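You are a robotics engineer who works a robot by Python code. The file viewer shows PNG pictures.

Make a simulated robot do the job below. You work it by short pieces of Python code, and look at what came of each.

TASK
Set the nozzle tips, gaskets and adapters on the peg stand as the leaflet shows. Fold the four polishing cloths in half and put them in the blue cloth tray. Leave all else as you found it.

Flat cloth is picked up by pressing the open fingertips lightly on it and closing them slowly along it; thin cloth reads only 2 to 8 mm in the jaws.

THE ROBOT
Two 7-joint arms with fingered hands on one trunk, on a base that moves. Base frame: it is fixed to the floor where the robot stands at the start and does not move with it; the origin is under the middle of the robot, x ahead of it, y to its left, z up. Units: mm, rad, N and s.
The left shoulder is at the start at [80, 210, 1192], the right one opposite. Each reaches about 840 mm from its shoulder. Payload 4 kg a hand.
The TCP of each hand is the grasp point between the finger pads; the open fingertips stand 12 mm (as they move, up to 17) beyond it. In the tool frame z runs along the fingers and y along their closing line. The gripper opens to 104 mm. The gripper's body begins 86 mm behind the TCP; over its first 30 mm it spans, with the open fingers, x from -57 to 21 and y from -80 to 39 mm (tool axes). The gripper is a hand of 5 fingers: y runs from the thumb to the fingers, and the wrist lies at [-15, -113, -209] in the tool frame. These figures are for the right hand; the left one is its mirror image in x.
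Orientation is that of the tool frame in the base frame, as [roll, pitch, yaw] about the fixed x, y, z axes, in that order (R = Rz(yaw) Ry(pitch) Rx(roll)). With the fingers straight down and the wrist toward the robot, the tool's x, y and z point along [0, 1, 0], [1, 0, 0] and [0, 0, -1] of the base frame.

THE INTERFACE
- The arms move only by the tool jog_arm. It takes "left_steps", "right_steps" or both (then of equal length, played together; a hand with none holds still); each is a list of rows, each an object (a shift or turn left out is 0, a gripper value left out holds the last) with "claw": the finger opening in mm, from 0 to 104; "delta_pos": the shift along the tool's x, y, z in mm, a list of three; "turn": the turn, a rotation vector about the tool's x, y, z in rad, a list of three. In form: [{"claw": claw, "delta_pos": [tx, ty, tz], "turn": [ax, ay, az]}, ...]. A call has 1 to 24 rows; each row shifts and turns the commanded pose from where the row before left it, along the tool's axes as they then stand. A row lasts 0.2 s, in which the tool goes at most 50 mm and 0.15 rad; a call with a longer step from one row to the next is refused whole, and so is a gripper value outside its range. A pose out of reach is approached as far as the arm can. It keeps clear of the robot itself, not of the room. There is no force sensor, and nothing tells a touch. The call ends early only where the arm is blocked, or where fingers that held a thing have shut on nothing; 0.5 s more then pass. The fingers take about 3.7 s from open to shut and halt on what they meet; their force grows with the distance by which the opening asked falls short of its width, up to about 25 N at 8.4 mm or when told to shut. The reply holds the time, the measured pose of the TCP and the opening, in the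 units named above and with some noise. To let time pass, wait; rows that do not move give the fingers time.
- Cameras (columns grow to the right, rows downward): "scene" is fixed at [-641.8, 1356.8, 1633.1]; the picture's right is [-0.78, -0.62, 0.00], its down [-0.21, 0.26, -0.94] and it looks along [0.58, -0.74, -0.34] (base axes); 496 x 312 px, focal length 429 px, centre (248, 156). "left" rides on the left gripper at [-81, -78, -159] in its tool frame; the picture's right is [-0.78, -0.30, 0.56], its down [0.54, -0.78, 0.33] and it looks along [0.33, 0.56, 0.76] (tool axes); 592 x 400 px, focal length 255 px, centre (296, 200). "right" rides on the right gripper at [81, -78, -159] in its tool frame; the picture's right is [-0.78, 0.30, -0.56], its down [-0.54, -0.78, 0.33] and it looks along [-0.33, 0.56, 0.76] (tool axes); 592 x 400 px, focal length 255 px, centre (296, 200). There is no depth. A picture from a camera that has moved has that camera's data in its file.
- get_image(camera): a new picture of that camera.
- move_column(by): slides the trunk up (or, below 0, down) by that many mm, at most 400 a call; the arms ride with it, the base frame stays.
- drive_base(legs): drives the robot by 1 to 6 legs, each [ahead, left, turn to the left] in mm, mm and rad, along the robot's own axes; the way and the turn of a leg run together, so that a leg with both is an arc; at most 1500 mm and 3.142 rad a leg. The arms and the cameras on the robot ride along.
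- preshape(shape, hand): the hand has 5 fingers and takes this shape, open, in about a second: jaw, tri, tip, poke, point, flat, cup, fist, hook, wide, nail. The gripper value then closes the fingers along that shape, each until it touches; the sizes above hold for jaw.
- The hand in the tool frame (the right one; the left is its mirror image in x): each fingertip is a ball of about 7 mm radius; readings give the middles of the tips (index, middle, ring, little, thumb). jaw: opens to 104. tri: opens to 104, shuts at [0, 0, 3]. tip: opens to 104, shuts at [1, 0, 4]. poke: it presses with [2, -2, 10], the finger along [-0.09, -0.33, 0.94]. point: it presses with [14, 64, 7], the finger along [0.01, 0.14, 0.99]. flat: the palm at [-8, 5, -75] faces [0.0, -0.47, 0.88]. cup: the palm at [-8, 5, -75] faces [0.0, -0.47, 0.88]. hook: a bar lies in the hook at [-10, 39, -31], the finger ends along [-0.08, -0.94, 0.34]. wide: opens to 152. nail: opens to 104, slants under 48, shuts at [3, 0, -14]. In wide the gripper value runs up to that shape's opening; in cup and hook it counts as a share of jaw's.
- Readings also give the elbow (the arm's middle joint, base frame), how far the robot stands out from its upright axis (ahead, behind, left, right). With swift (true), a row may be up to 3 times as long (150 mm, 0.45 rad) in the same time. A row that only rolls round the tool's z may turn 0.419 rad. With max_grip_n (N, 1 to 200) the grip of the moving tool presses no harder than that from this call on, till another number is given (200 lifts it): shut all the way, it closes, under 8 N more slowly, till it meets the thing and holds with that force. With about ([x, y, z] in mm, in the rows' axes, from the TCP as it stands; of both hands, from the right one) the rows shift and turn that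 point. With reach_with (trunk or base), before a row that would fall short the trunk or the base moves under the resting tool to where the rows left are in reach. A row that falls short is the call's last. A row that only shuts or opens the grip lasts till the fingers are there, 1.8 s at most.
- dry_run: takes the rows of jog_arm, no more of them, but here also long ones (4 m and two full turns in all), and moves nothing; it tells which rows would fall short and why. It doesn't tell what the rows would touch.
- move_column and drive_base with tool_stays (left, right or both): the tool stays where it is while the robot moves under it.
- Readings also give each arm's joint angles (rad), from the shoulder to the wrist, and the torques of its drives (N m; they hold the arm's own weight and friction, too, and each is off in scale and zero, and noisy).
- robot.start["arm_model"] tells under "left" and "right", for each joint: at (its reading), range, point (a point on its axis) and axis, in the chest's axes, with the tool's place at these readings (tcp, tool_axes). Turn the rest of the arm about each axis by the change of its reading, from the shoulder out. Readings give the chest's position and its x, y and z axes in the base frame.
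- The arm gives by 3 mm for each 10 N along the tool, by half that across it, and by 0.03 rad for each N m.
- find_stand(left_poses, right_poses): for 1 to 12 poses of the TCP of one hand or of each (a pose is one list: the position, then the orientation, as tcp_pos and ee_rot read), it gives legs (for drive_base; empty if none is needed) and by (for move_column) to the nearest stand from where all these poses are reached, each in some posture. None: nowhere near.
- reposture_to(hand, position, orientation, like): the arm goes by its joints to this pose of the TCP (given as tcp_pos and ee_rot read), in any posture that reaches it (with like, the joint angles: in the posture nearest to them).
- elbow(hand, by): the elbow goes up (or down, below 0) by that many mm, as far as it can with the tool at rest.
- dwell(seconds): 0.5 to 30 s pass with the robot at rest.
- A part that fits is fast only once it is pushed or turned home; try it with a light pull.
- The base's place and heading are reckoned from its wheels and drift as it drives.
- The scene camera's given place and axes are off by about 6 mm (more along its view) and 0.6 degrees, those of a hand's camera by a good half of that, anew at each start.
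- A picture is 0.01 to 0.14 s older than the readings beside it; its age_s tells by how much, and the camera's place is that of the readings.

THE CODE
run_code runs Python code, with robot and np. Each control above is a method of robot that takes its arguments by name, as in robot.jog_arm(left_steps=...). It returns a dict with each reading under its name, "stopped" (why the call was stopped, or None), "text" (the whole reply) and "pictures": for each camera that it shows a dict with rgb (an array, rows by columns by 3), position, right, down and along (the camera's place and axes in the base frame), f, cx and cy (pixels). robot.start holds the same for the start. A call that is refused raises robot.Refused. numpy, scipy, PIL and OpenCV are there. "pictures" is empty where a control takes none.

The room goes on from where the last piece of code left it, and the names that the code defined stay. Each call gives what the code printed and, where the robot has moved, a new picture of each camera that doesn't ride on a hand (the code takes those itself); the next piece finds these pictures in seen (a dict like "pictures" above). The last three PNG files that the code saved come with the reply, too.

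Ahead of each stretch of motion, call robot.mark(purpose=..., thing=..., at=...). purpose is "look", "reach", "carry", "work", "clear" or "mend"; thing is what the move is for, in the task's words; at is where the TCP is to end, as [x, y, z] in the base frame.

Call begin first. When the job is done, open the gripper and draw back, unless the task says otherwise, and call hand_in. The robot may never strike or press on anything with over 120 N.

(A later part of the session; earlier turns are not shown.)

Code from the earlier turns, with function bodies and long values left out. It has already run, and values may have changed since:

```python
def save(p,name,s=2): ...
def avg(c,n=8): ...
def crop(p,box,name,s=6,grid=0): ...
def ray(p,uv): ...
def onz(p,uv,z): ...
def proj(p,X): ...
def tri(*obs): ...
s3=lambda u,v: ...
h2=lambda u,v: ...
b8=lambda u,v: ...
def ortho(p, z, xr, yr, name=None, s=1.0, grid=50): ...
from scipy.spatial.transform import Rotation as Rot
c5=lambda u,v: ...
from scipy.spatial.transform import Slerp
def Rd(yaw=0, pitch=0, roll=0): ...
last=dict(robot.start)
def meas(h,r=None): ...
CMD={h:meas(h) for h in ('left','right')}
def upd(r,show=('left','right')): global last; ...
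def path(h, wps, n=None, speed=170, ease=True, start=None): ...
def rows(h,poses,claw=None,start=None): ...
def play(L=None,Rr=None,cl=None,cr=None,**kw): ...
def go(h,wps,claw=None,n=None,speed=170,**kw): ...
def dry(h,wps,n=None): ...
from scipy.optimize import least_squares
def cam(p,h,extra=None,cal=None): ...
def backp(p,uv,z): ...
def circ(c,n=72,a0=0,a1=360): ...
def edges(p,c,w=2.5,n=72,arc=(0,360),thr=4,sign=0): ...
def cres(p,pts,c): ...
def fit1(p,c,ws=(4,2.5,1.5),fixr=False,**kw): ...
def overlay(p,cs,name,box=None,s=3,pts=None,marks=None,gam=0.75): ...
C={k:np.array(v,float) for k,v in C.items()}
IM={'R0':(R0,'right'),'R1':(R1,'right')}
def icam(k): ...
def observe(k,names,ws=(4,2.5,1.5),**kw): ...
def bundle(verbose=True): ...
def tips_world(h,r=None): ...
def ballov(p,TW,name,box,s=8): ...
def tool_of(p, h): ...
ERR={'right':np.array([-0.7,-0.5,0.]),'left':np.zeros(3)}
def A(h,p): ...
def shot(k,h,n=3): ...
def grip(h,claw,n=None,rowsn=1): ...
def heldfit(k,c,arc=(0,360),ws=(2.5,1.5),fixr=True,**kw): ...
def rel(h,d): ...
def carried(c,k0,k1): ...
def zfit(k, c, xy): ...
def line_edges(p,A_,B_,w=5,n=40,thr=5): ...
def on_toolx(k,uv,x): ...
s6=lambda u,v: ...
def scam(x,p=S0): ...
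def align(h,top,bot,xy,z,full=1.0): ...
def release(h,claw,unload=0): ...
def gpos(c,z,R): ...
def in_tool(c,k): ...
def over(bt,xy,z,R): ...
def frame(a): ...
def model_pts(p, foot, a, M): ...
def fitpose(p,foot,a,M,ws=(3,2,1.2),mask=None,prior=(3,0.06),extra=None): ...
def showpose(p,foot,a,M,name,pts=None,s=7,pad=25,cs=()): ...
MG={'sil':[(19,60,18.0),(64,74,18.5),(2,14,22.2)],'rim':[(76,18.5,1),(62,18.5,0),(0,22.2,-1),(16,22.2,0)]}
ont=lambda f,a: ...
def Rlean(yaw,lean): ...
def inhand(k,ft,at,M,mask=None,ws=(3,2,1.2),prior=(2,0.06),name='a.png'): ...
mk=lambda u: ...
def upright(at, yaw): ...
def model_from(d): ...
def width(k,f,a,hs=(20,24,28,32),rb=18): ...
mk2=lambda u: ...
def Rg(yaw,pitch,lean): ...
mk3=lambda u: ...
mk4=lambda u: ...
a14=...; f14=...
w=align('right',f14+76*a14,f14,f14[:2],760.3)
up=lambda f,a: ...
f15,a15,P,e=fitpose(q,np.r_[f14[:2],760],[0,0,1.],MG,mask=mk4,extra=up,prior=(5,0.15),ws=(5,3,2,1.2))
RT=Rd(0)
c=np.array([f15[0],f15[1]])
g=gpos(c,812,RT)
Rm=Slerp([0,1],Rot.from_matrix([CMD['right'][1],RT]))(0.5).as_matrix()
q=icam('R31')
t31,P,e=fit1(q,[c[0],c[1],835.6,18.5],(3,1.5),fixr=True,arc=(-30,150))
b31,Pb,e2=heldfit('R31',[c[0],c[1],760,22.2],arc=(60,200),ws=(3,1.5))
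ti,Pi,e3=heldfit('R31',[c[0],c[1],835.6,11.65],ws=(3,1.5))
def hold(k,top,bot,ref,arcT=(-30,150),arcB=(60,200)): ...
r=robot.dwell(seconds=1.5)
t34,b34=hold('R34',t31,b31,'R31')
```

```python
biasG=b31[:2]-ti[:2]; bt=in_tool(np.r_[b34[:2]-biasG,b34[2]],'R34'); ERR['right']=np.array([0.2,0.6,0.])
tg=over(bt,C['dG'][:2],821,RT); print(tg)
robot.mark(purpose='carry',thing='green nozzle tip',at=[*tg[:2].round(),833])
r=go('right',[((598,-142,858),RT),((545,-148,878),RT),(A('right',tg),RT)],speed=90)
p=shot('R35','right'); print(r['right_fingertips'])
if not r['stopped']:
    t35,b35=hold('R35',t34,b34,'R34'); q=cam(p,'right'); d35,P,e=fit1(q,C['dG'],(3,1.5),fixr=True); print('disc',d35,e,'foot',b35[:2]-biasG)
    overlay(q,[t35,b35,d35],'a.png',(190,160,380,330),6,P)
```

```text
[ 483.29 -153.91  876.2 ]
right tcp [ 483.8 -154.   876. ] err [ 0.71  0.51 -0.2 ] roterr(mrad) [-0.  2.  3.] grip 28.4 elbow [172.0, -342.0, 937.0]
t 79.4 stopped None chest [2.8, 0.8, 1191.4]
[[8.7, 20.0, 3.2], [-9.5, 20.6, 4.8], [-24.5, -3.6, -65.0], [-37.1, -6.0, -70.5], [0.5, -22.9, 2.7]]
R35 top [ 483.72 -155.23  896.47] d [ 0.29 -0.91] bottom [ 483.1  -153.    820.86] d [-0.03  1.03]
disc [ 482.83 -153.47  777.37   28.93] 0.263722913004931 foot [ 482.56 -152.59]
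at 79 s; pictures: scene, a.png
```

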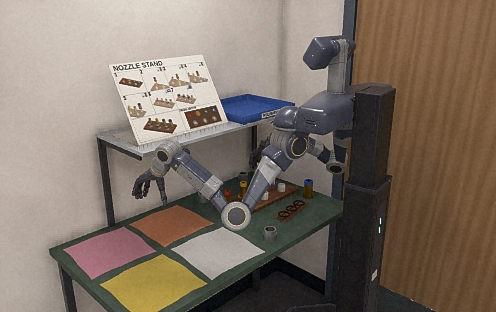

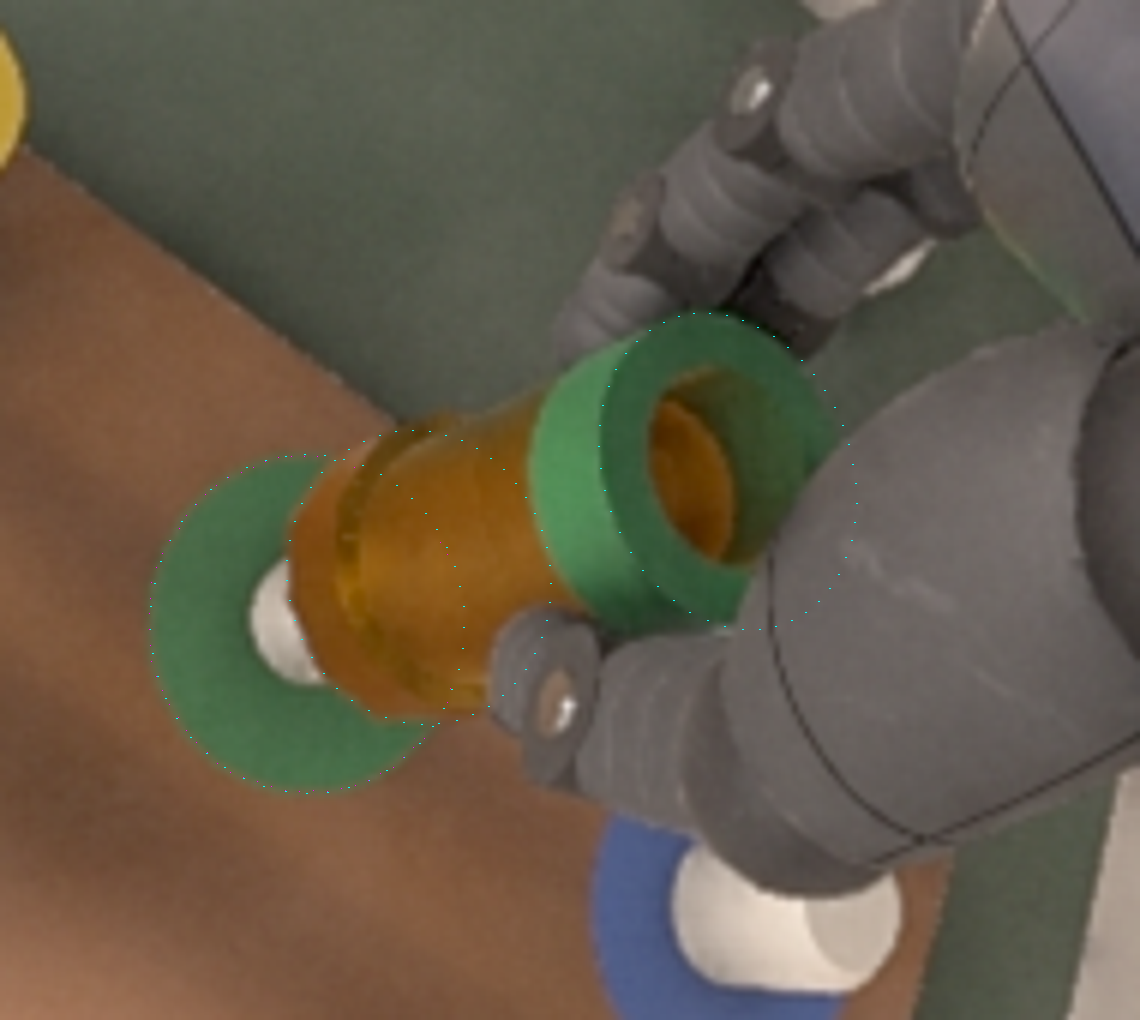

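```python
top=np.r_[t35[:2]-(t31-ti)[:2],t35[2]]; bot=np.r_[b35[:2]-biasG,b35[2]]
w1=align('right',top,bot,d35[:2],816.5); w2=align('right',top,bot,d35[:2],799)
r=go('right',[w1,w2],n=6)
shot('R36','right',2); t36,b36=hold('R36',t35,b35,'R35')
ez=(meas('right')[0]-CMD['right'][0])[2]
ok=ez<1.2 and np.linalg.norm(b36[:2]-biasG-d35[:2])<2.2
print('ok',ok)
if ok:
    r=go('right',[(rel('right',(0,0,-22.8)),None)],n=5)
    shot('R37','right',2); t37,b37=hold('R37',t36,b36,'R36')
    overlay(cam(IM['R37'][0],'right'),[t37,b37,d35],'a.png',(190,160,380,330),6)
else: overlay(cam(IM['R36'][0],'right'),[t36,b36,d35],'a.png',(190,160,380,330),6)
```

```text
right tcp [ 482.7 -153.1  854.7] err [0.13 0.45 0.34] roterr(mrad) [-2.  1.  3.] grip 28.1 elbow [158.0, -334.0, 929.0]
t 81.0 stopped None chest [2.8, 0.8, 1191.4]
R36 top [ 482.01 -152.45  875.07] d [-0.28  1.05] bottom [ 482.54 -153.53  799.44] d [-0.37  0.42]
ok True
right tcp [ 483.2 -152.6  833.5] err [0.63 0.95 1.94] roterr(mrad) [-2. -3.  4.] grip 27.8 elbow [145.0, -331.0, 924.0]
t 82.3 stopped None chest [2.2, 0.9, 1191.1]
R37 top [ 482.85 -153.27  853.92] d [ 0.65 -1.19] bottom [ 483.42 -153.89  778.29] d [ 0.42 -0.75]
at 82 s; pictures: scene, a.png
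```

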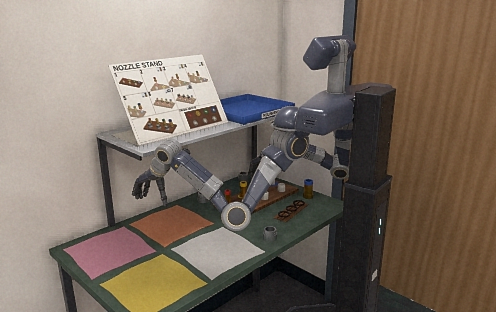

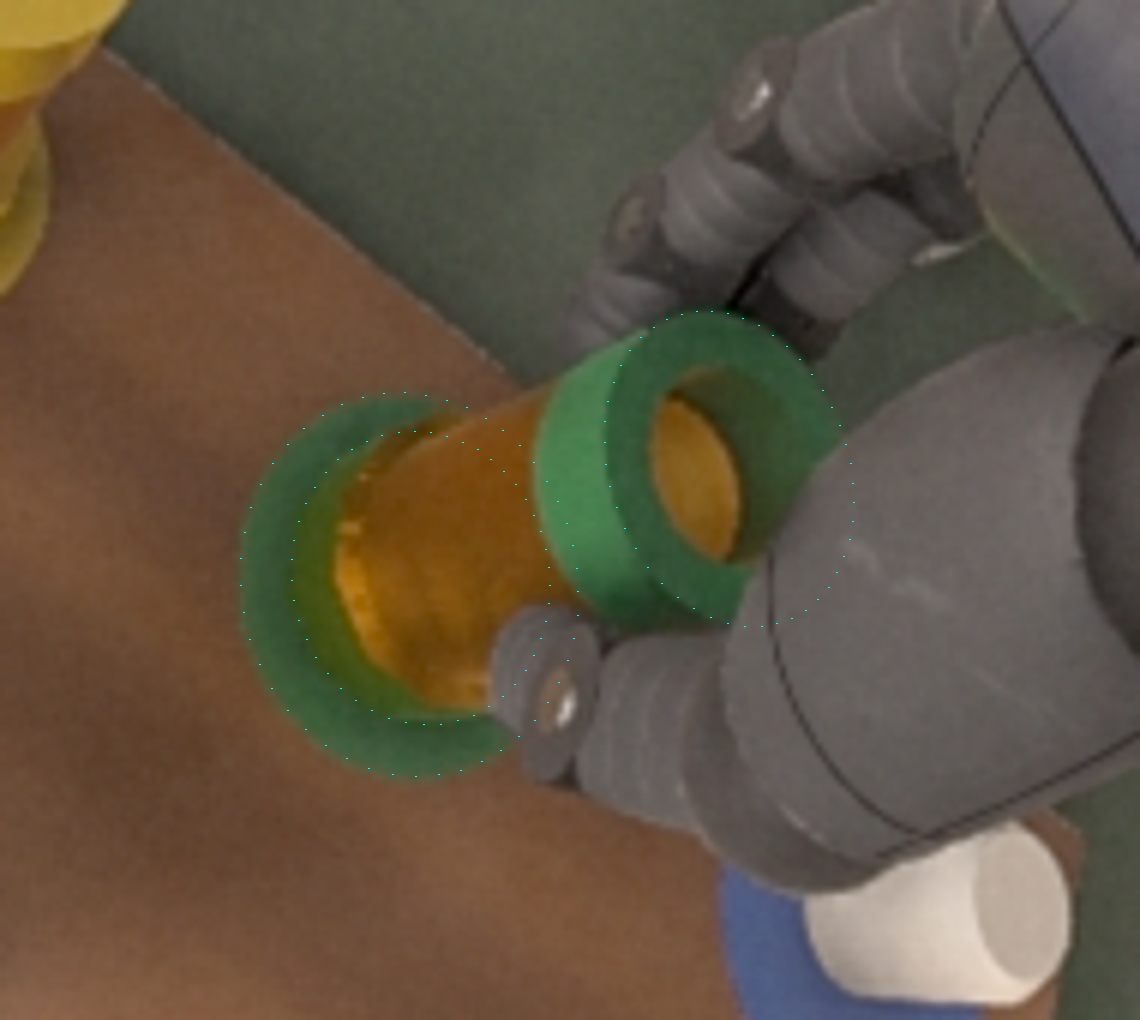

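```python
robot.mark(purpose='clear',thing='green nozzle tip',at=[483,-153,880])
release('right',58,1.5)
AM=robot.start['arm_model']
def fk(h,qv,chest=None):
    m=AM[h]; R=np.eye(3); t=np.zeros(3); pts=[]
    for i in range(7):
        p=np.array(m['point'][i]); a=np.array(m['axis'][i]); a/=np.linalg.norm(a); Q=Rot.from_rotvec(a*(qv[i]-m['at'][i])).as_matrix()
        pts.append(R@p+t); t=t+R@(p-Q@p); R=R@Q
    c=np.array(chest if chest is not None else last['chest position'])
    return R@np.array(m['tcp'])+t+c,R@np.array(m['tool_axes']).T,np.array(pts)+c
def ik(h,p,R,q0=None,chest=None):
    q0=np.array(q0 if q0 is not None else last[h+'_joint angles']); rg=np.array(AM[h]['range'])
    def f(x):
        a,B,_=fk(h,x,chest); return np.r_[a-p,300*Rot.from_matrix(B@R.T).as_rotvec(),0.5*(x-q0)]
    s=least_squares(f,np.clip(q0,rg[:,0]+.011,rg[:,1]-.011),bounds=(rg[:,0]+.01,rg[:,1]-.01)); x=s.x
    return x,np.linalg.norm(s.fun[:6]),np.min(np.minimum(x-rg[:,0],rg[:,1]-x)),fk(h,x,chest)[2][3]
print(fk('right',last['right_joint angles'])[0],meas('right')[0])
for nm,pp in [('blue hover',(270,-256,885)),('blue',(270,-256,818)),('g3',(253,-152,778)),('g3 hov',(253,-152,835)),('g1',(249,-24,778)),('g1 hov',(249,-24,835)),('aN',(196,153,795)),('aN hov',(196,153,860))]:
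    for yaw in (0,25,50):
        x,e,mg,el=ik('right',np.array(pp,float),Rd(yaw)); print(nm,yaw,'err',round(e,1),'margin',round(mg,2),x.round(2),el.round(0))
```

```text
right tcp [ 482.9 -152.9  833.4] err [0.33 0.65 0.34] roterr(mrad) [-2. -1.  3.] grip 58.3 elbow [146.0, -331.0, 924.0]
t 84.2 stopped None chest [2.5, 0.9, 1191.0]
[ 481.96 -152.89  835.06] [ 482.9 -152.9  833.4]
blue hover 0 err 0.0 margin 0.02 [ 1.02 -0.5  -0.25  2.55  0.34 -1.59 -0.74] [ -8. -74. 938.]
blue hover 25 err 0.0 margin 0.01 [ 1.86  1.73 -2.31  2.43  0.71 -0.37  0.53] [ -17. -487. 1253.]
blue hover 50 err 31.2 margin 0.01 [ 1.86  0.29 -1.25  2.21  1.02 -2.   -0.89] [  40. -281.  902.]
blue 0 err 0.0 margin 0.2 [ 0.83 -0.65 -0.08  2.36  0.41 -1.26 -0.81] [-53. -65. 964.]
blue 25 err 0.0 margin 0.01 [ 1.86  1.48 -2.49  2.27  0.4  -0.39  0.59] [ -16. -494. 1179.]
blue 50 err 0.0 margin 0.01 [ 1.86  1.44 -2.31  2.14  1.49 -0.5  -0.75] [ -19. -492. 1166.]
g3 0 err 31.0 margin 0.01 [ 0.95  1.06 -2.56  2.27 -0.05 -1.49  1.84] [ 229. -435. 1059.]
g3 25 err 28.6 margin 0.01 [ 1.62  1.06 -2.56  2.26  0.1  -0.86  0.82] [  55. -478. 1058.]
g3 50 err 0.0 margin 0.01 [ 1.75  1.12 -2.56  2.2   0.53 -0.58  0.04] [  20. -480. 1074.]
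g3 hov 0 err 11.3 margin 0.01 [ 0.95  1.16 -2.56  2.45 -0.05 -1.58  1.88] [ 236. -445. 1088.]
g3 hov 25 err 9.0 margin 0.01 [ 1.62  1.16 -2.56  2.45  0.06 -0.94  0.91] [  55. -490. 1087.]
g3 hov 50 err 0.0 margin 0.11 [ 1.56  1.36 -2.46  2.37  0.49 -0.57  0.38] [  72. -506. 1142.]
g1 0 err 0.0 margin 0.14 [ 0.85  0.48 -2.42  2.07 -0.34 -1.73  1.58] [ 171. -332.  932.]
g1 25 err 0.0 margin 0.04 [ 1.01  0.67 -2.53  2.15 -0.24 -1.35  1.26] [ 176. -385.  966.]
g1 50 err 0.0 margin 0.09 [ 1.12  0.81 -2.47  2.16  0.04 -0.97  0.75] [ 168. -420.  996.]
g1 hov 0 err 0.0 margin 0.1 [ 0.77  0.41 -2.26  2.22 -0.35 -1.9   1.41] [ 164. -312.  921.]
g1 hov 25 err 0.0 margin 0.19 [ 0.96  0.63 -2.38  2.31 -0.16 -1.54  1.13] [ 178. -372.  958.]
g1 hov 50 err 0.0 margin 0.24 [ 1.1   0.8  -2.32  2.32  0.18 -1.16  0.66] [ 170. -416.  992.]
aN 0 err 0.0 margin 0.43 [ 0.82 -0.45 -2.12  1.58 -1.   -1.58  1.18] [ -14. -133.  916.]
aN 25 err 0.0 margin 0.55 [ 0.68 -0.28 -2.02  1.75 -0.73 -1.41  0.81] [  12. -177.  900.]
aN 50 err 0.0 margin 0.62 [-0.05  0.32 -1.55  1.85 -0.13 -1.39  0.8 ] [ 175. -225.  906.]
aN hov 0 err 0.0 margin 0.01 [-1.44  0.39 -0.16  1.69 -0.65 -2.    1.29] [  97. -114.  906.]
aN hov 25 err 0.0 margin 0.11 [-0.52  0.59 -1.3   1.87 -0.06 -1.9   1.35] [ 232. -145.  940.]
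aN hov 50 err 0.0 margin 0.4 [-0.24  0.53 -1.42  1.97  0.04 -1.61  0.9 ] [ 231. -193.  932.]
at 84 s; pictures: scene
```

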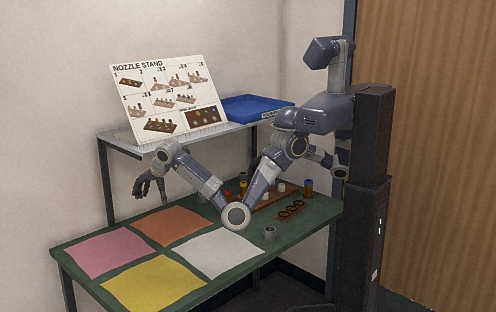

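```python
def best(h,p,R,chest):
    rg=np.array(AM[h]['range']); res=[]
    for q0 in ([0.6,0.8,-1.2,1.6,0.4,-1.3,0.7],[1.2,0.8,-1.5,2.1,0.5,-1.4,0.6],[0.2,0.7,-1.4,1.9,0.1,-1.4,0.9]):
        q0=np.array(q0)*(np.array([1,1,1,1,1,1,1]) if h=='right' else np.array([1,1,1,1,1,1,1]))
        x,e,mg,el=ik(h,np.array(p,float),R,q0,chest); res.append((e>1,-mg,e,x,el))
    b=sorted(res,key=lambda t:t[:2])[0]; return b[2],-b[1],b[3],b[4]
T=[('blue hov',(270,-256,885),0),('blue',(270,-256,818),0),('bpeg hov',(471,-253,880),0),('g3',(253,-152,778),0),('g3 hov',(253,-152,835),0),('g1',(249,-24,778),15),('fatL',(417,24,790),15),('aN hov',(196,153,860),40),('aR',(635,-229,795),0),('aL',(635,68,795),20)]
for dx,dz in [(0,120),(0,200),(-120,0),(-80,60)]:
    print('---',dx,dz)
    for nm,pp,yaw in T:
        e,mg,x,el=best('right',pp,Rd(yaw),np.array([2.5+dx,0.9,1191+dz])); print(nm,'err',round(e,1),'margin',round(mg,2),x.round(2),el.round(0))
```

```text
--- 0 120
blue hov err 23.4 margin 0.01 [ 1.86  1.19 -2.56  2.19  0.02 -0.77  1.11] [ -11. -479. 1215.]
blue err 40.5 margin 0.01 [ 1.86  1.02 -2.56  1.95  0.04 -0.68  1.  ] [  -5. -460. 1169.]
bpeg hov err 0.0 margin 0.84 [ 0.98  0.06 -0.8   1.72  0.15 -1.13 -0.18] [  71. -221. 1011.]
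g3 err 60.9 margin 0.01 [ 0.93  0.82 -2.56  1.82 -0.11 -1.28  1.79] [ 210. -401. 1118.]
g3 hov err 49.1 margin 0.01 [ 0.94  0.94 -2.56  2.04 -0.07 -1.39  1.81] [ 220. -420. 1147.]
g1 err 0.0 margin 0.01 [ 0.6   0.68 -2.55  1.73 -0.28 -1.29  1.87] [ 241. -333. 1089.]
fatL err 0.0 margin 0.95 [ 0.52  0.36 -1.61  1.4  -0.16 -0.98  0.97] [ 164. -280. 1031.]
aN hov err 0.0 margin 0.67 [-0.07  0.33 -1.66  1.68 -0.24 -1.33  1.11] [ 180. -223. 1028.]
aR err 0.0 margin 0.75 [ 0.56  0.83 -1.39  0.79  0.58 -0.58  0.52] [ 256. -342. 1107.]
aL err 0.0 margin 0.19 [-0.34  0.98 -1.24  0.22  0.8  -0.46  0.47] [ 319. -146. 1140.]
--- 0 200
blue hov err 43.1 margin 0.01 [ 1.86  0.99 -2.56  1.9   0.04 -0.66  0.98] [  -4. -456. 1241.]
blue err 51.9 margin 0.01 [ 1.86  0.83 -2.56  1.62  0.02 -0.51  0.91] [   4. -429. 1200.]
bpeg hov err 0.0 margin 0.95 [ 0.92  0.01 -0.72  1.49  0.16 -0.87 -0.27] [  63. -208. 1091.]
g3 err 0.0 margin 0.53 [ 0.2  -0.62 -0.19  1.51 -0.25 -0.25  0.14] [-107. -175. 1159.]
g3 hov err 64.0 margin 0.01 [ 0.92  0.77 -2.56  1.72 -0.13 -1.23  1.8 ] [ 205. -392. 1187.]
g1 err 0.0 margin 0.01 [ 0.48  0.59 -2.56  1.4  -0.34 -1.12  2.04] [ 235. -303. 1151.]
fatL err 0.0 margin 1.05 [ 0.33  0.32 -1.47  1.09 -0.28 -0.74  1.12] [ 162. -258. 1106.]
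aN hov err 0.0 margin 0.89 [ 0.27 -0.02 -1.68  1.43 -0.52 -0.98  0.9 ] [  71. -228. 1091.]
aR err 0.0 margin 0.25 [ 0.26  0.8  -1.3   0.29  0.87 -0.28  0.27] [ 280. -284. 1179.]
aL err 36.3 margin 0.01 [-0.44  0.89 -1.1   0.04  0.73 -0.26  0.43] [ 295. -129. 1197.]
--- -120 0
blue hov err 0.0 margin 0.33 [ 1.07  0.02 -0.77  2.23  0.19 -1.62 -0.22] [ -56. -208.  891.]
blue err 0.0 margin 0.46 [ 0.87 -0.18 -0.5   2.1   0.15 -1.35 -0.39] [ -92. -162.  899.]
bpeg hov err 0.0 margin 0.83 [ 0.88  0.99 -1.3   1.49  0.67 -1.18  0.5 ] [ 103. -414. 1023.]
g3 err 0.0 margin 0.51 [ 0.47 -0.36 -0.53  2.06 -0.18 -1.1  -0.  ] [-153. -163.  916.]
g3 hov err 0.0 margin 0.36 [ 0.44 -0.25 -0.58  2.2  -0.19 -1.34  0.06] [-126. -181.  905.]
g1 err 0.0 margin 0.57 [ 0.95  0.49 -2.    1.93 -0.06 -1.3   0.93] [  32. -341.  930.]
fatL err 0.0 margin 0.9 [ 0.26  0.85 -1.4   1.35  0.35 -1.11  0.9 ] [ 172. -286.  991.]
aN hov err 0.0 margin 0.55 [-0.07  0.82 -1.45  1.8   0.3  -1.46  1.  ] [ 180. -214.  985.]
aR err 0.0 margin 0.17 [ 0.16  1.2  -1.07  0.21  0.98 -0.66  0.05] [ 230. -270. 1073.]
aL err 39.3 margin 0.01 [-0.35  1.25 -1.15  0.04  1.07 -0.57  0.09] [ 231. -129. 1089.]
--- -80 60
blue hov err 0.0 margin 0.34 [ 0.77 -0.31 -0.32  2.22  0.2  -1.35 -0.48] [ -83. -137.  972.]
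blue err 0.0 margin 0.53 [ 0.67 -0.39 -0.21  2.04  0.24 -1.09 -0.55] [-105. -131.  981.]
bpeg hov err 0.0 margin 0.86 [ 1.    0.71 -1.29  1.57  0.46 -1.15  0.38] [  88. -381. 1020.]
g3 err 0.0 margin 0.61 [ 0.32 -0.53 -0.34  1.96 -0.17 -0.81 -0.  ] [-161. -163. 1001.]
g3 hov err 0.0 margin 0.14 [ 1.31  0.92 -2.43  2.14 -0.09 -1.23  1.41] [  50. -452. 1080.]
g1 err 0.0 margin 0.29 [ 0.76  0.73 -2.28  1.84 -0.11 -1.21  1.46] [ 142. -365. 1036.]
fatL err 0.0 margin 0.97 [ 0.31  0.68 -1.48  1.35  0.17 -1.03  0.96] [ 174. -287. 1018.]
aN hov err 0.0 margin 0.62 [-0.05  0.61 -1.56  1.75  0.08 -1.39  1.03] [ 174. -220. 1006.]
aR err 0.0 margin 0.39 [ 0.29  1.04 -1.2   0.43  0.88 -0.6   0.23] [ 240. -300. 1094.]
aL err 27.3 margin 0.01 [-0.38  1.14 -0.93  0.04  0.82 -0.49  0.14] [ 255. -125. 1116.]
at 84 s; pictures: none, as the robot has not moved
```

```python
robot.mark(purpose='reach',thing='blue nozzle tip',at=[270,-256,820])
r=go('right',[(rel('right',(0,0,30)),RT),((465,-180,882),RT),((400,-256,882),RT)],claw=62,speed=150)
def resync(r):
    global last
    last={**last,**r}
    for h in ('left','right'): CMD[h]=meas(h); ERR[h]=np.zeros(3)
    print('base',r['robot x, y, heading'],'stopped',r['stopped'],'L',r['left_tcp_pos'],r['left_ee_rot'],'R',r['right_tcp_pos'],r['right_ee_rot'],'chest',r['chest position'])
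r=robot.drive_base(legs=[[-130,0,0]]); resync(r)
p=shot('R38','right'); q=icam('R38')
overlay(q,[C['dB'],C['dG'],C['sY'],C['sR'],C['g1o'],[269.5,-256,843.6,14.3]],'a.png',None,2)
```

```text
right tcp [ 400.1 -255.2  882.4] err [0.1 0.8 0.4] roterr(mrad) [-3. -0.  3.] grip 61.5 elbow [48.0, -318.0, 913.0]
t 86.0 stopped None chest [2.0, 0.7, 1191.7]
base [-125.3, 1.2, -0.0] stopped None L [348.0, 476.3, 968.3] [-3.14, 0.002, 1.573] R [273.0, -255.2, 882.2] [-3.14, 0.005, 1.576] chest [-125.8, 0.2, 1191.7]
at 88 s; pictures: scene, a.png
```

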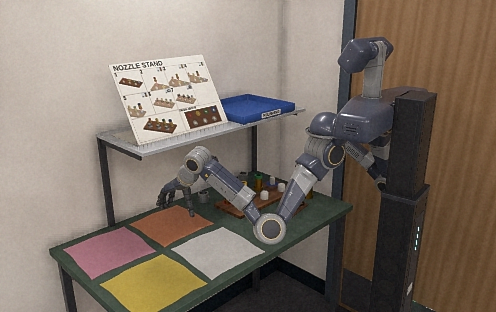

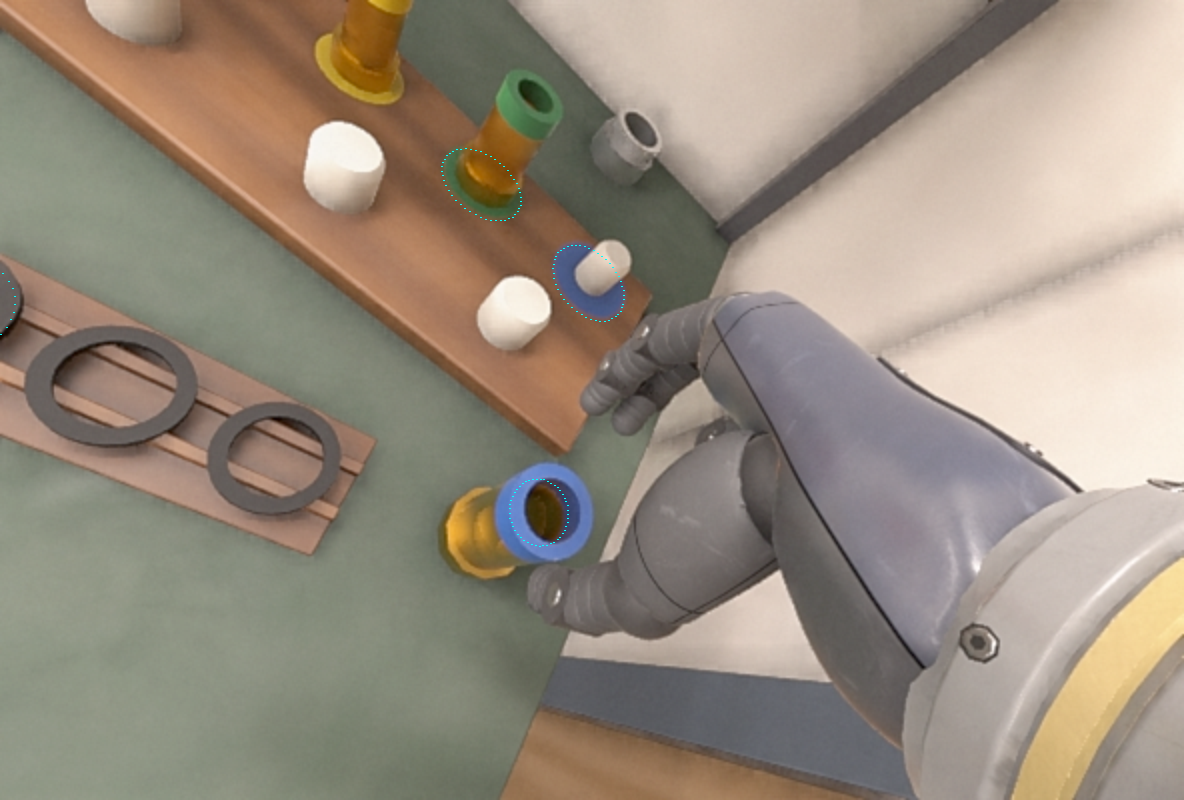

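```python
q=icam('R38'); obs={}
for n in ['dB','dG','dY']:
    c,P,e=fit1(q,C[n],(3,1.5),fixr=True); obs[n]=(c,P); print(n,c-C[n],e)
def shift_map(dx,dy,dyaw,about=(450,-150)):
    Q=Rot.from_euler('z',dyaw).as_matrix(); o=np.array([*about,0.]); t=o-Q@o+[dx,dy,0]
    for n in C: C[n][:3]=Q@C[n][:3]+t
    done=set()
    def mv(p):
        if id(p) in done: return
        done.add(id(p)); p['position']=Q@p['position']+t
        for k in ('right','down','along'): p[k]=Q@p[k]
    return Q,t,mv
d=np.mean([obs[n][0]-C[n] for n in obs],0); print(d)
tb=fit1(q,np.r_[backp(q,h2(550,511),843.6)[0],14.3],(3,1.5)); to=fit1(q,np.r_[tb[0][:3],21.3],(2,1.2),arc=(200,400)); print('blue',tb[0],tb[2],to[0],to[2])
bbB=heldfit('R38',[*tb[0][:2],760,25],arc=(60,200),ws=(3,1.5)); print('foot',bbB[0],bbB[2])
cs=[tb[0],to[0],bbB[0]]
for nm,uv in [('g2',(111,384)),('g3',(275,457))]:
    c0=backp(q,h2(*uv),775.3)[0]; o=fit1(q,np.r_[c0,26.2],(4,2,1.5)); print(nm,o[0],o[2]); C[nm+'o']=o[0]; cs.append(o[0])
overlay(q,cs,'a.png',(0,130,320,320),4)
```

```text
dB [3.18 0.15 0.   0.  ] 0.1819212813163213
dG [3.53 0.22 0.   0.  ] 0.26967705380633605
dY [2.95 0.07 0.   0.  ] 0.158997662758034
[3.22 0.14 0.   0.  ]
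blue [ 273.32 -261.72  843.6    14.1 ] 0.09928781013733637 [ 273.19 -261.59  843.6    21.14] 0.1178351702022177
foot [ 274.04 -262.59  760.     25.  ] 0.3421160298776437
g2 [255.11 -89.11 775.3   26.01] 0.19743993340161994
g3 [ 258.   -154.48  775.3    26.22] 0.29183548678130505
at 88 s; pictures: a.png
```

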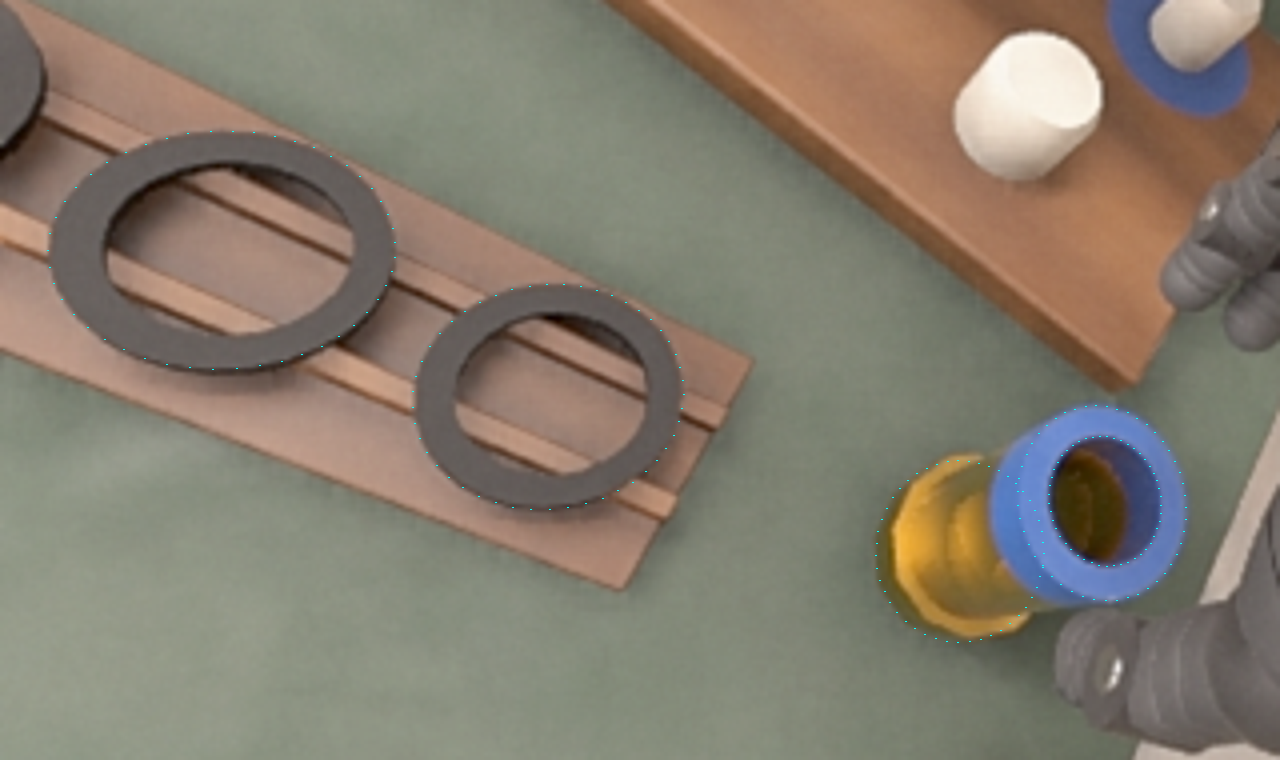

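```python
upb=lambda z:(lambda f,a:np.array([(f[2]-z)/0.2,a[0]/0.003,a[1]/0.003]))
def MF(r=17.7,H=36,ch=3): return {'sil':[(2,H-ch-2,r)],'rim':[(0,r,0),(H,r-ch,1)]}
FP={'L':np.array([416.,24,777.4]),'M':np.array([404.,-94,777.4]),'R':np.array([391.,-212,777.4])}
q=icam('R21'); 
for nm in 'MR':
    f,a,P,e=fitpose(q,FP[nm],[0,0,1.],MF(),extra=upb(777.4),ws=(6,4,2,1.2),prior=(5,.1)); print(nm,f,e)
    showpose(q,f,a,MF(),'a.png' if nm=='M' else 'b.png',P,6,15)
for k,nms in [('R0','MR'),('R4','L'),('R6','L'),('R14','LR'),('R38','MR')]:
    for nm in nms:
        f,a,P,e=fitpose(icam(k),FP[nm],[0,0,1.],MF(),extra=upb(777.4),ws=(5,3,2,1.2),prior=(5,.1)); print(k,nm,f,round(e,2))
```

```text
M [399.53 -96.96 777.37] 0.18777992759359274
R [ 388.87 -213.25  777.61] 0.4859081578378371
R0 M [402.9  -93.94 777.51] 0.35
R0 R [ 389.08 -213.13  777.54] 0.41
R4 L [417.15  26.4  777.54] 0.41
R6 L [417.77  26.82 777.47] 0.19
R14 L [415.98  25.94 777.34] 0.4
R14 R [ 387.65 -209.53  777.52] 0.3
R38 M [403.   -95.64 777.53] 0.4
R38 R [ 389.52 -212.89  777.54] 0.36
at 88 s; pictures: a.png, b.png
```

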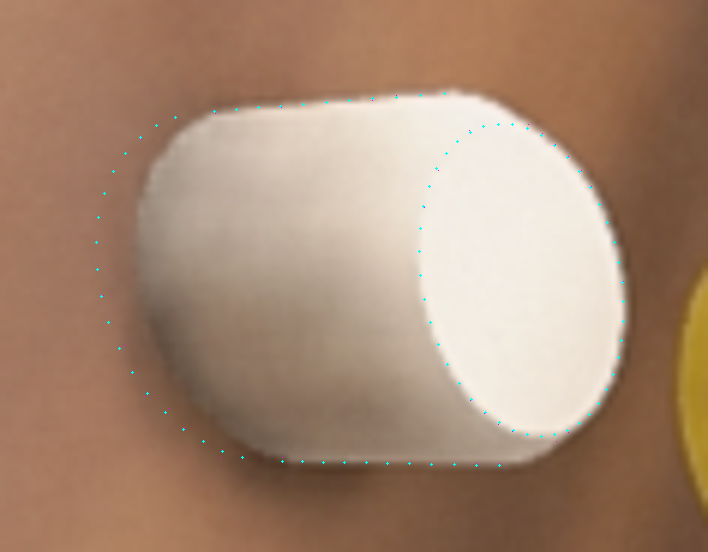

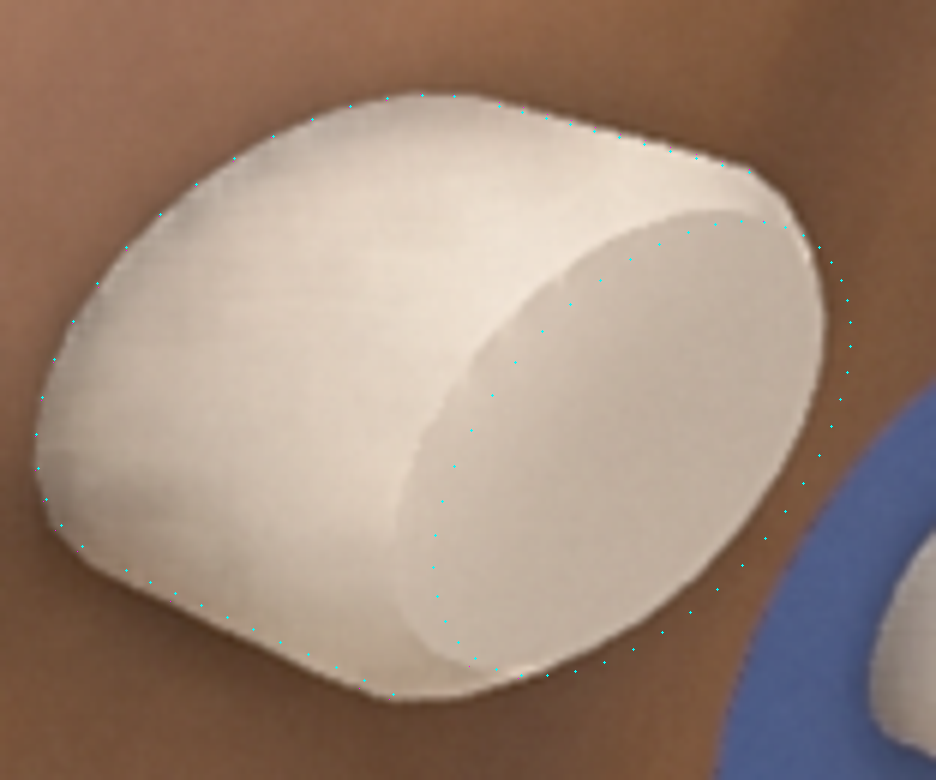

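```python
def MF(r=17.7,H=33,rt=15.3): return {'sil':[(2,H-5,r)],'rim':[(0,r,0),(H,rt,1)]}
FP={'L':np.array([417.,26,777.4]),'M':np.array([402.5,-94,777.4]),'R':np.array([389.,-213,777.4])}
res=[]
for H in (32,33,34):
  for r_ in (17.4,17.9):
    for rt in (15.0,15.6):
        es=[fitpose(icam(k),FP[nm],[0,0,1.],MF(r_,H,rt),extra=upb(777.4),ws=(3,1.5),prior=(5,.1))[3] for k,nm in [('R21','M'),('R21','R'),('R0','M'),('R6','L')]]
        res.append((round(np.mean(es),3),H,r_,rt))
print(sorted(res)[:4]); _,H,r_,rt=sorted(res)[0]; MFP=MF(r_,H,rt)
for k,nms in [('R21','LMR'),('R0','MR'),('R4','L'),('R6','L'),('R14','LR'),('R38','MR')]:
    for nm in nms:
        if (k,nm)==('R21','L'): continue
        f,a,P,e=fitpose(icam(k),FP[nm]+([3,0,0] if k=='R38' else 0),[0,0,1.],MFP,extra=upb(777.4),ws=(4,2,1.2),prior=(5,.1)); print(k,nm,f,round(e,2))
        if (k,nm)==('R21','M'): showpose(icam(k),f,a,MFP,'a.png',P,6,15)
```

```text
[(np.float64(0.208), 34, 17.9, 15.0), (np.float64(0.23), 33, 17.9, 15.0), (np.float64(0.263), 32, 17.9, 15.0), (np.float64(0.297), 32, 17.9, 15.6)]
R21 M [401.16 -95.78 777.62] 0.18
R21 R [ 388.04 -213.11  777.25] 0.19
R0 M [402.69 -94.75 777.49] 0.25
R0 R [ 389.32 -213.26  777.53] 0.28
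R4 L [417.19  25.88 777.55] 0.29
R6 L [417.62  25.56 777.35] 0.2
R14 L [416.33  25.55 777.43] 0.28
R14 R [ 388.97 -212.13  777.39] 0.31
R38 M [404.99 -94.81 777.44] 0.37
R38 R [ 391.63 -213.28  777.43] 0.31
at 88 s; pictures: a.png
```

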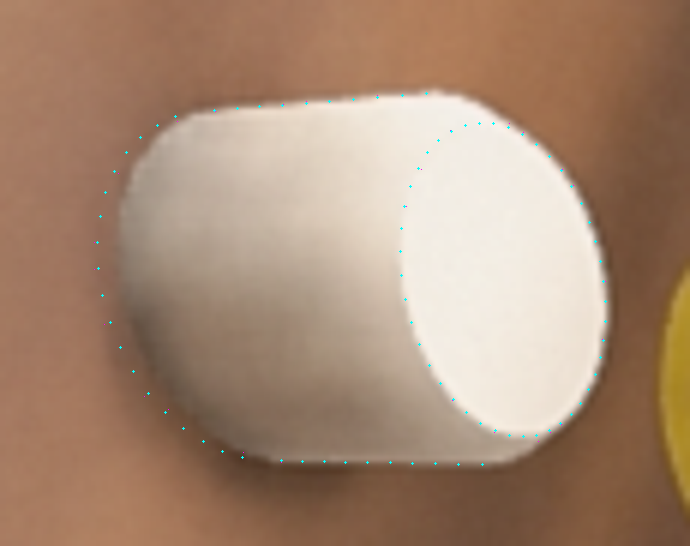

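```python
MFP=MF(18.0,32.7,15.1)
OFF=np.array([3.0,0.1,0.])
for n in list(C):
    if n not in('g2o','g3o'): C[n][:3]+=OFF
FP={'L':np.array([417.2,25.7,777.4])+OFF,'M':np.array([402.9,-94.2,777.4])+OFF,'R':np.array([389.2,-213.2,777.4])+OFF}
tB=tb[0]; tBo=np.r_[tB[:3],21.15]; bB=bbB[0]; biasB=bB[:2]-tB[:2]
g=gpos(tB,819.5,RT)
r=go('right',[(g+[0,0,38],RT),(g,RT)],claw=58,n=6)
shot('R39','right',2); q=cam(IM['R39'][0],'right')
t39=fit1(q,tBo,(3,1.5),fixr=True,arc=(-30,150))[0]; b39=fit1(q,bB,(3,1.5),fixr=True,arc=(60,200))[0]; print(t39,b39,in_tool(t39,'R39')); biasB=b39[:2]-t39[:2]
it=in_tool(t39,'R39')
if abs(it[0])<1.5 and abs(it[1]-0.6)<2:
    r=grip('right',0,10)
    r=go('right',[(rel('right',(0,0,12)),None)],n=3)
    shot('R40','right',2); t40,b40=hold('R40',t39,b39,'R39'); print(r['right_fingertips'])
    overlay(cam(IM['R40'][0],'right'),[t40,b40],'a.png',(210,160,380,330),6)
```

```text
right tcp [ 271.8 -261.9  823.3] err [-0.32 -0.18  0.1 ] roterr(mrad) [-0. -2. -4.] grip 57.4 elbow [-115.0, -378.0, 951.0]
t 89.3 stopped None chest [-125.7, -0.0, 1191.3]
[ 272.39 -261.66  843.6    21.15] [ 273.31 -262.51  760.     25.  ] [  0.27   0.74 -20.32]
right tcp [ 271.6 -262.   823.2] err [-0.52 -0.28  0.  ] roterr(mrad) [-0. -2. -4.] grip 36.0 elbow [-115.0, -378.0, 951.0]
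t 91.2 stopped None chest [-125.7, -0.0, 1191.2]
[[8.6, 24.1, 4.4], [-8.5, 23.7, 4.6], [-24.8, -7.0, -60.6], [-35.9, -7.8, -66.5], [0.6, -24.4, 3.4]]
right tcp [ 272.1 -262.   835.2] err [-0.02 -0.28  0.  ] roterr(mrad) [ 0.  0. -4.] grip 33.3 elbow [-105.0, -403.0, 969.0]
t 92.4 stopped None chest [-125.3, -0.3, 1192.3]
R40 top [ 271.56 -261.19  855.55] d [-1.12  0.53] bottom [ 276.71 -266.2   771.94] d [ 3.37 -3.66]
[[8.7, 24.0, 3.9], [-8.5, 23.7, 4.6], [-24.7, -5.1, -65.0], [-37.7, -5.6, -71.5], [0.6, -24.4, 3.4]]
at 92 s; pictures: scene, a.png
```

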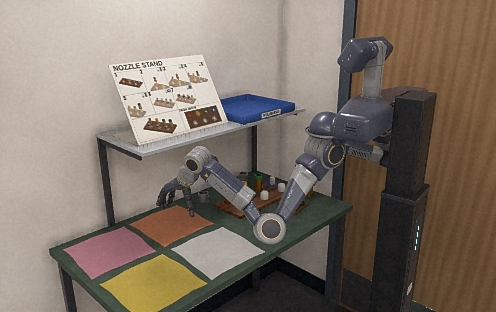

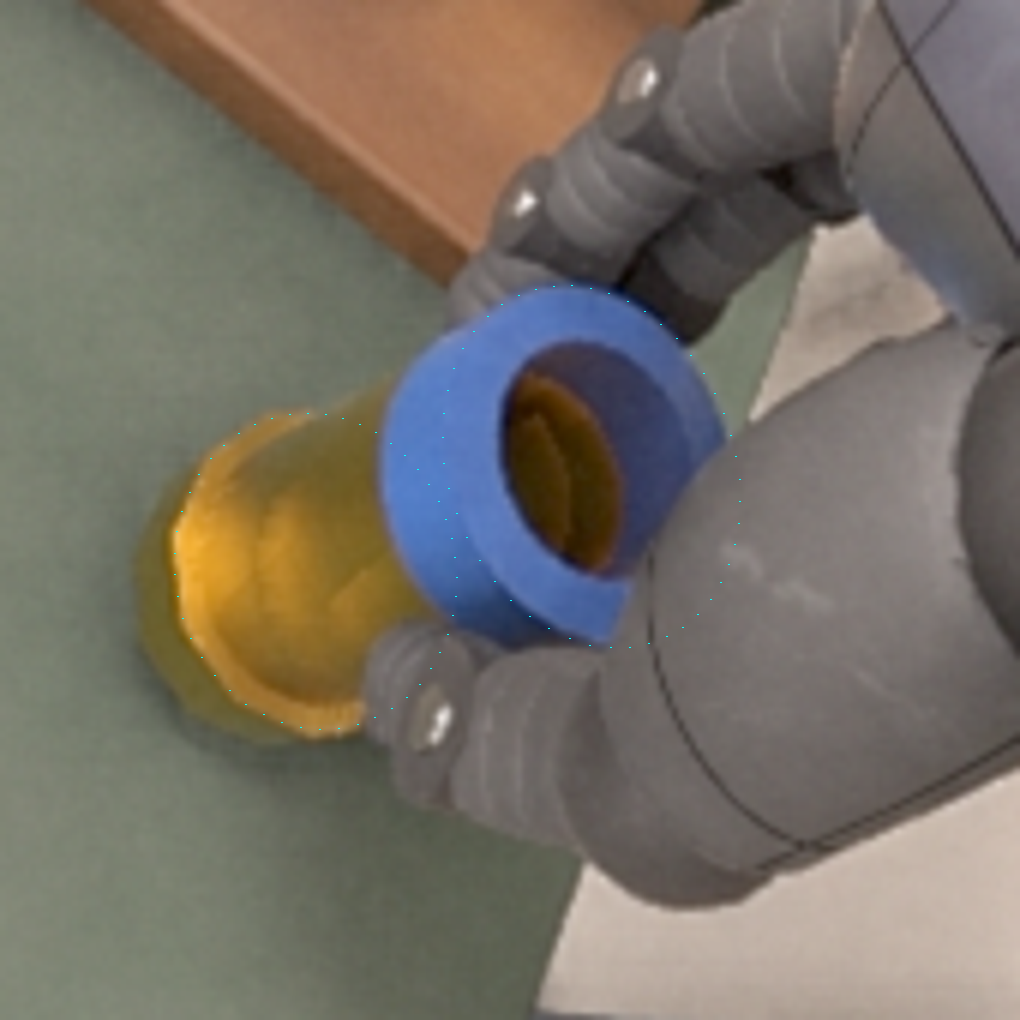

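```python
MB={'sil':[(19,66,20.7),(71,82,21.15),(2,14,24.8)],'rim':[(84,21.15,1),(84,14.1,1),(70,21.15,0),(0,24.8,-1),(16,24.8,0)]}
def mkhand(u):   # thumb region in the right picture
    return (u[1]>262 and u[0]>268) or (u[0]-309)+(u[1]-262)*0.62>-1
tp,TR=tool_of(IM['R39'][0],'right'); f39=np.r_[t39[:2],760]; ftB=TR.T@(f39-tp); atB=TR.T@np.array([0,0,1.])
r39=inhand('R39',ftB,atB,MB,mkhand,ws=(2,1.2),prior=(1,0.06),name='b.png'); bias_f=r39[0]-ftB; bias_a=r39[1]-atB
r40=inhand('R40',r39[0],r39[1],MB,mkhand,ws=(2.5,1.5,1.2),prior=(1,0.06),name='b.png')
if np.linalg.norm(r40[0]-r39[0])<3.5:
    tg=over(r40[0]-bias_f,C['dB'][:2],821,RT); print(tg)
    robot.mark(purpose='carry',thing='blue nozzle tip',at=[*tg[:2].round(),841])
    r=go('right',[((285,-263,852),RT),((335,-266,876),RT),((420,-260,885),RT),(tg,RT)],speed=95)
    p=shot('R41','right'); print(r['right_fingertips'])
    if not r['stopped']:
        r41=inhand('R41',r40[0],r40[1],MB,mkhand,ws=(3,2,1.2),prior=(1,0.06)); d41,P,e=fit1(cam(p,'right'),C['dB'],(3,1.5),fixr=True); print(d41,e,r41[2],r41[3])
```

```text
foot in tool [-0.94  1.35 64.21] shift [-1.13  0.81  0.93] axis [ 0.01 -0.   -1.  ] turn deg [-0.24 -0.66 -0.  ] res 0.22
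foot in tool [-0.4   0.22 65.14] shift [ 0.53 -1.13  0.93] axis [ 0.01  0.01 -1.  ] turn deg [0.47 0.35 0.01] res 0.18
[ 474.4  -253.84  885.21]
right tcp [ 474.3 -254.3  884.7] err [-0.1  -0.46 -0.51] roterr(mrad) [ 0.  0. -4.] grip 33.1 elbow [103.0, -414.0, 1029.0]
t 95.4 stopped None chest [-124.2, -0.3, 1191.2]
[[8.7, 24.0, 3.9], [-8.5, 23.7, 4.6], [-24.7, -5.1, -65.0], [-37.7, -5.6, -71.5], [0.6, -24.4, 3.4]]
foot in tool [-0.85  0.91 65.91] shift [-0.45  0.69  0.77] axis [ 0.01  0.   -1.  ] turn deg [-0.15 -0.16 -0.  ] res 0.19
[ 473.83 -253.87  777.31   31.7 ] 0.1648814832621038 [ 475.12 -255.14  818.88] [0.   0.01 1.  ]
at 95 s; pictures: scene, b.png, a.png
```

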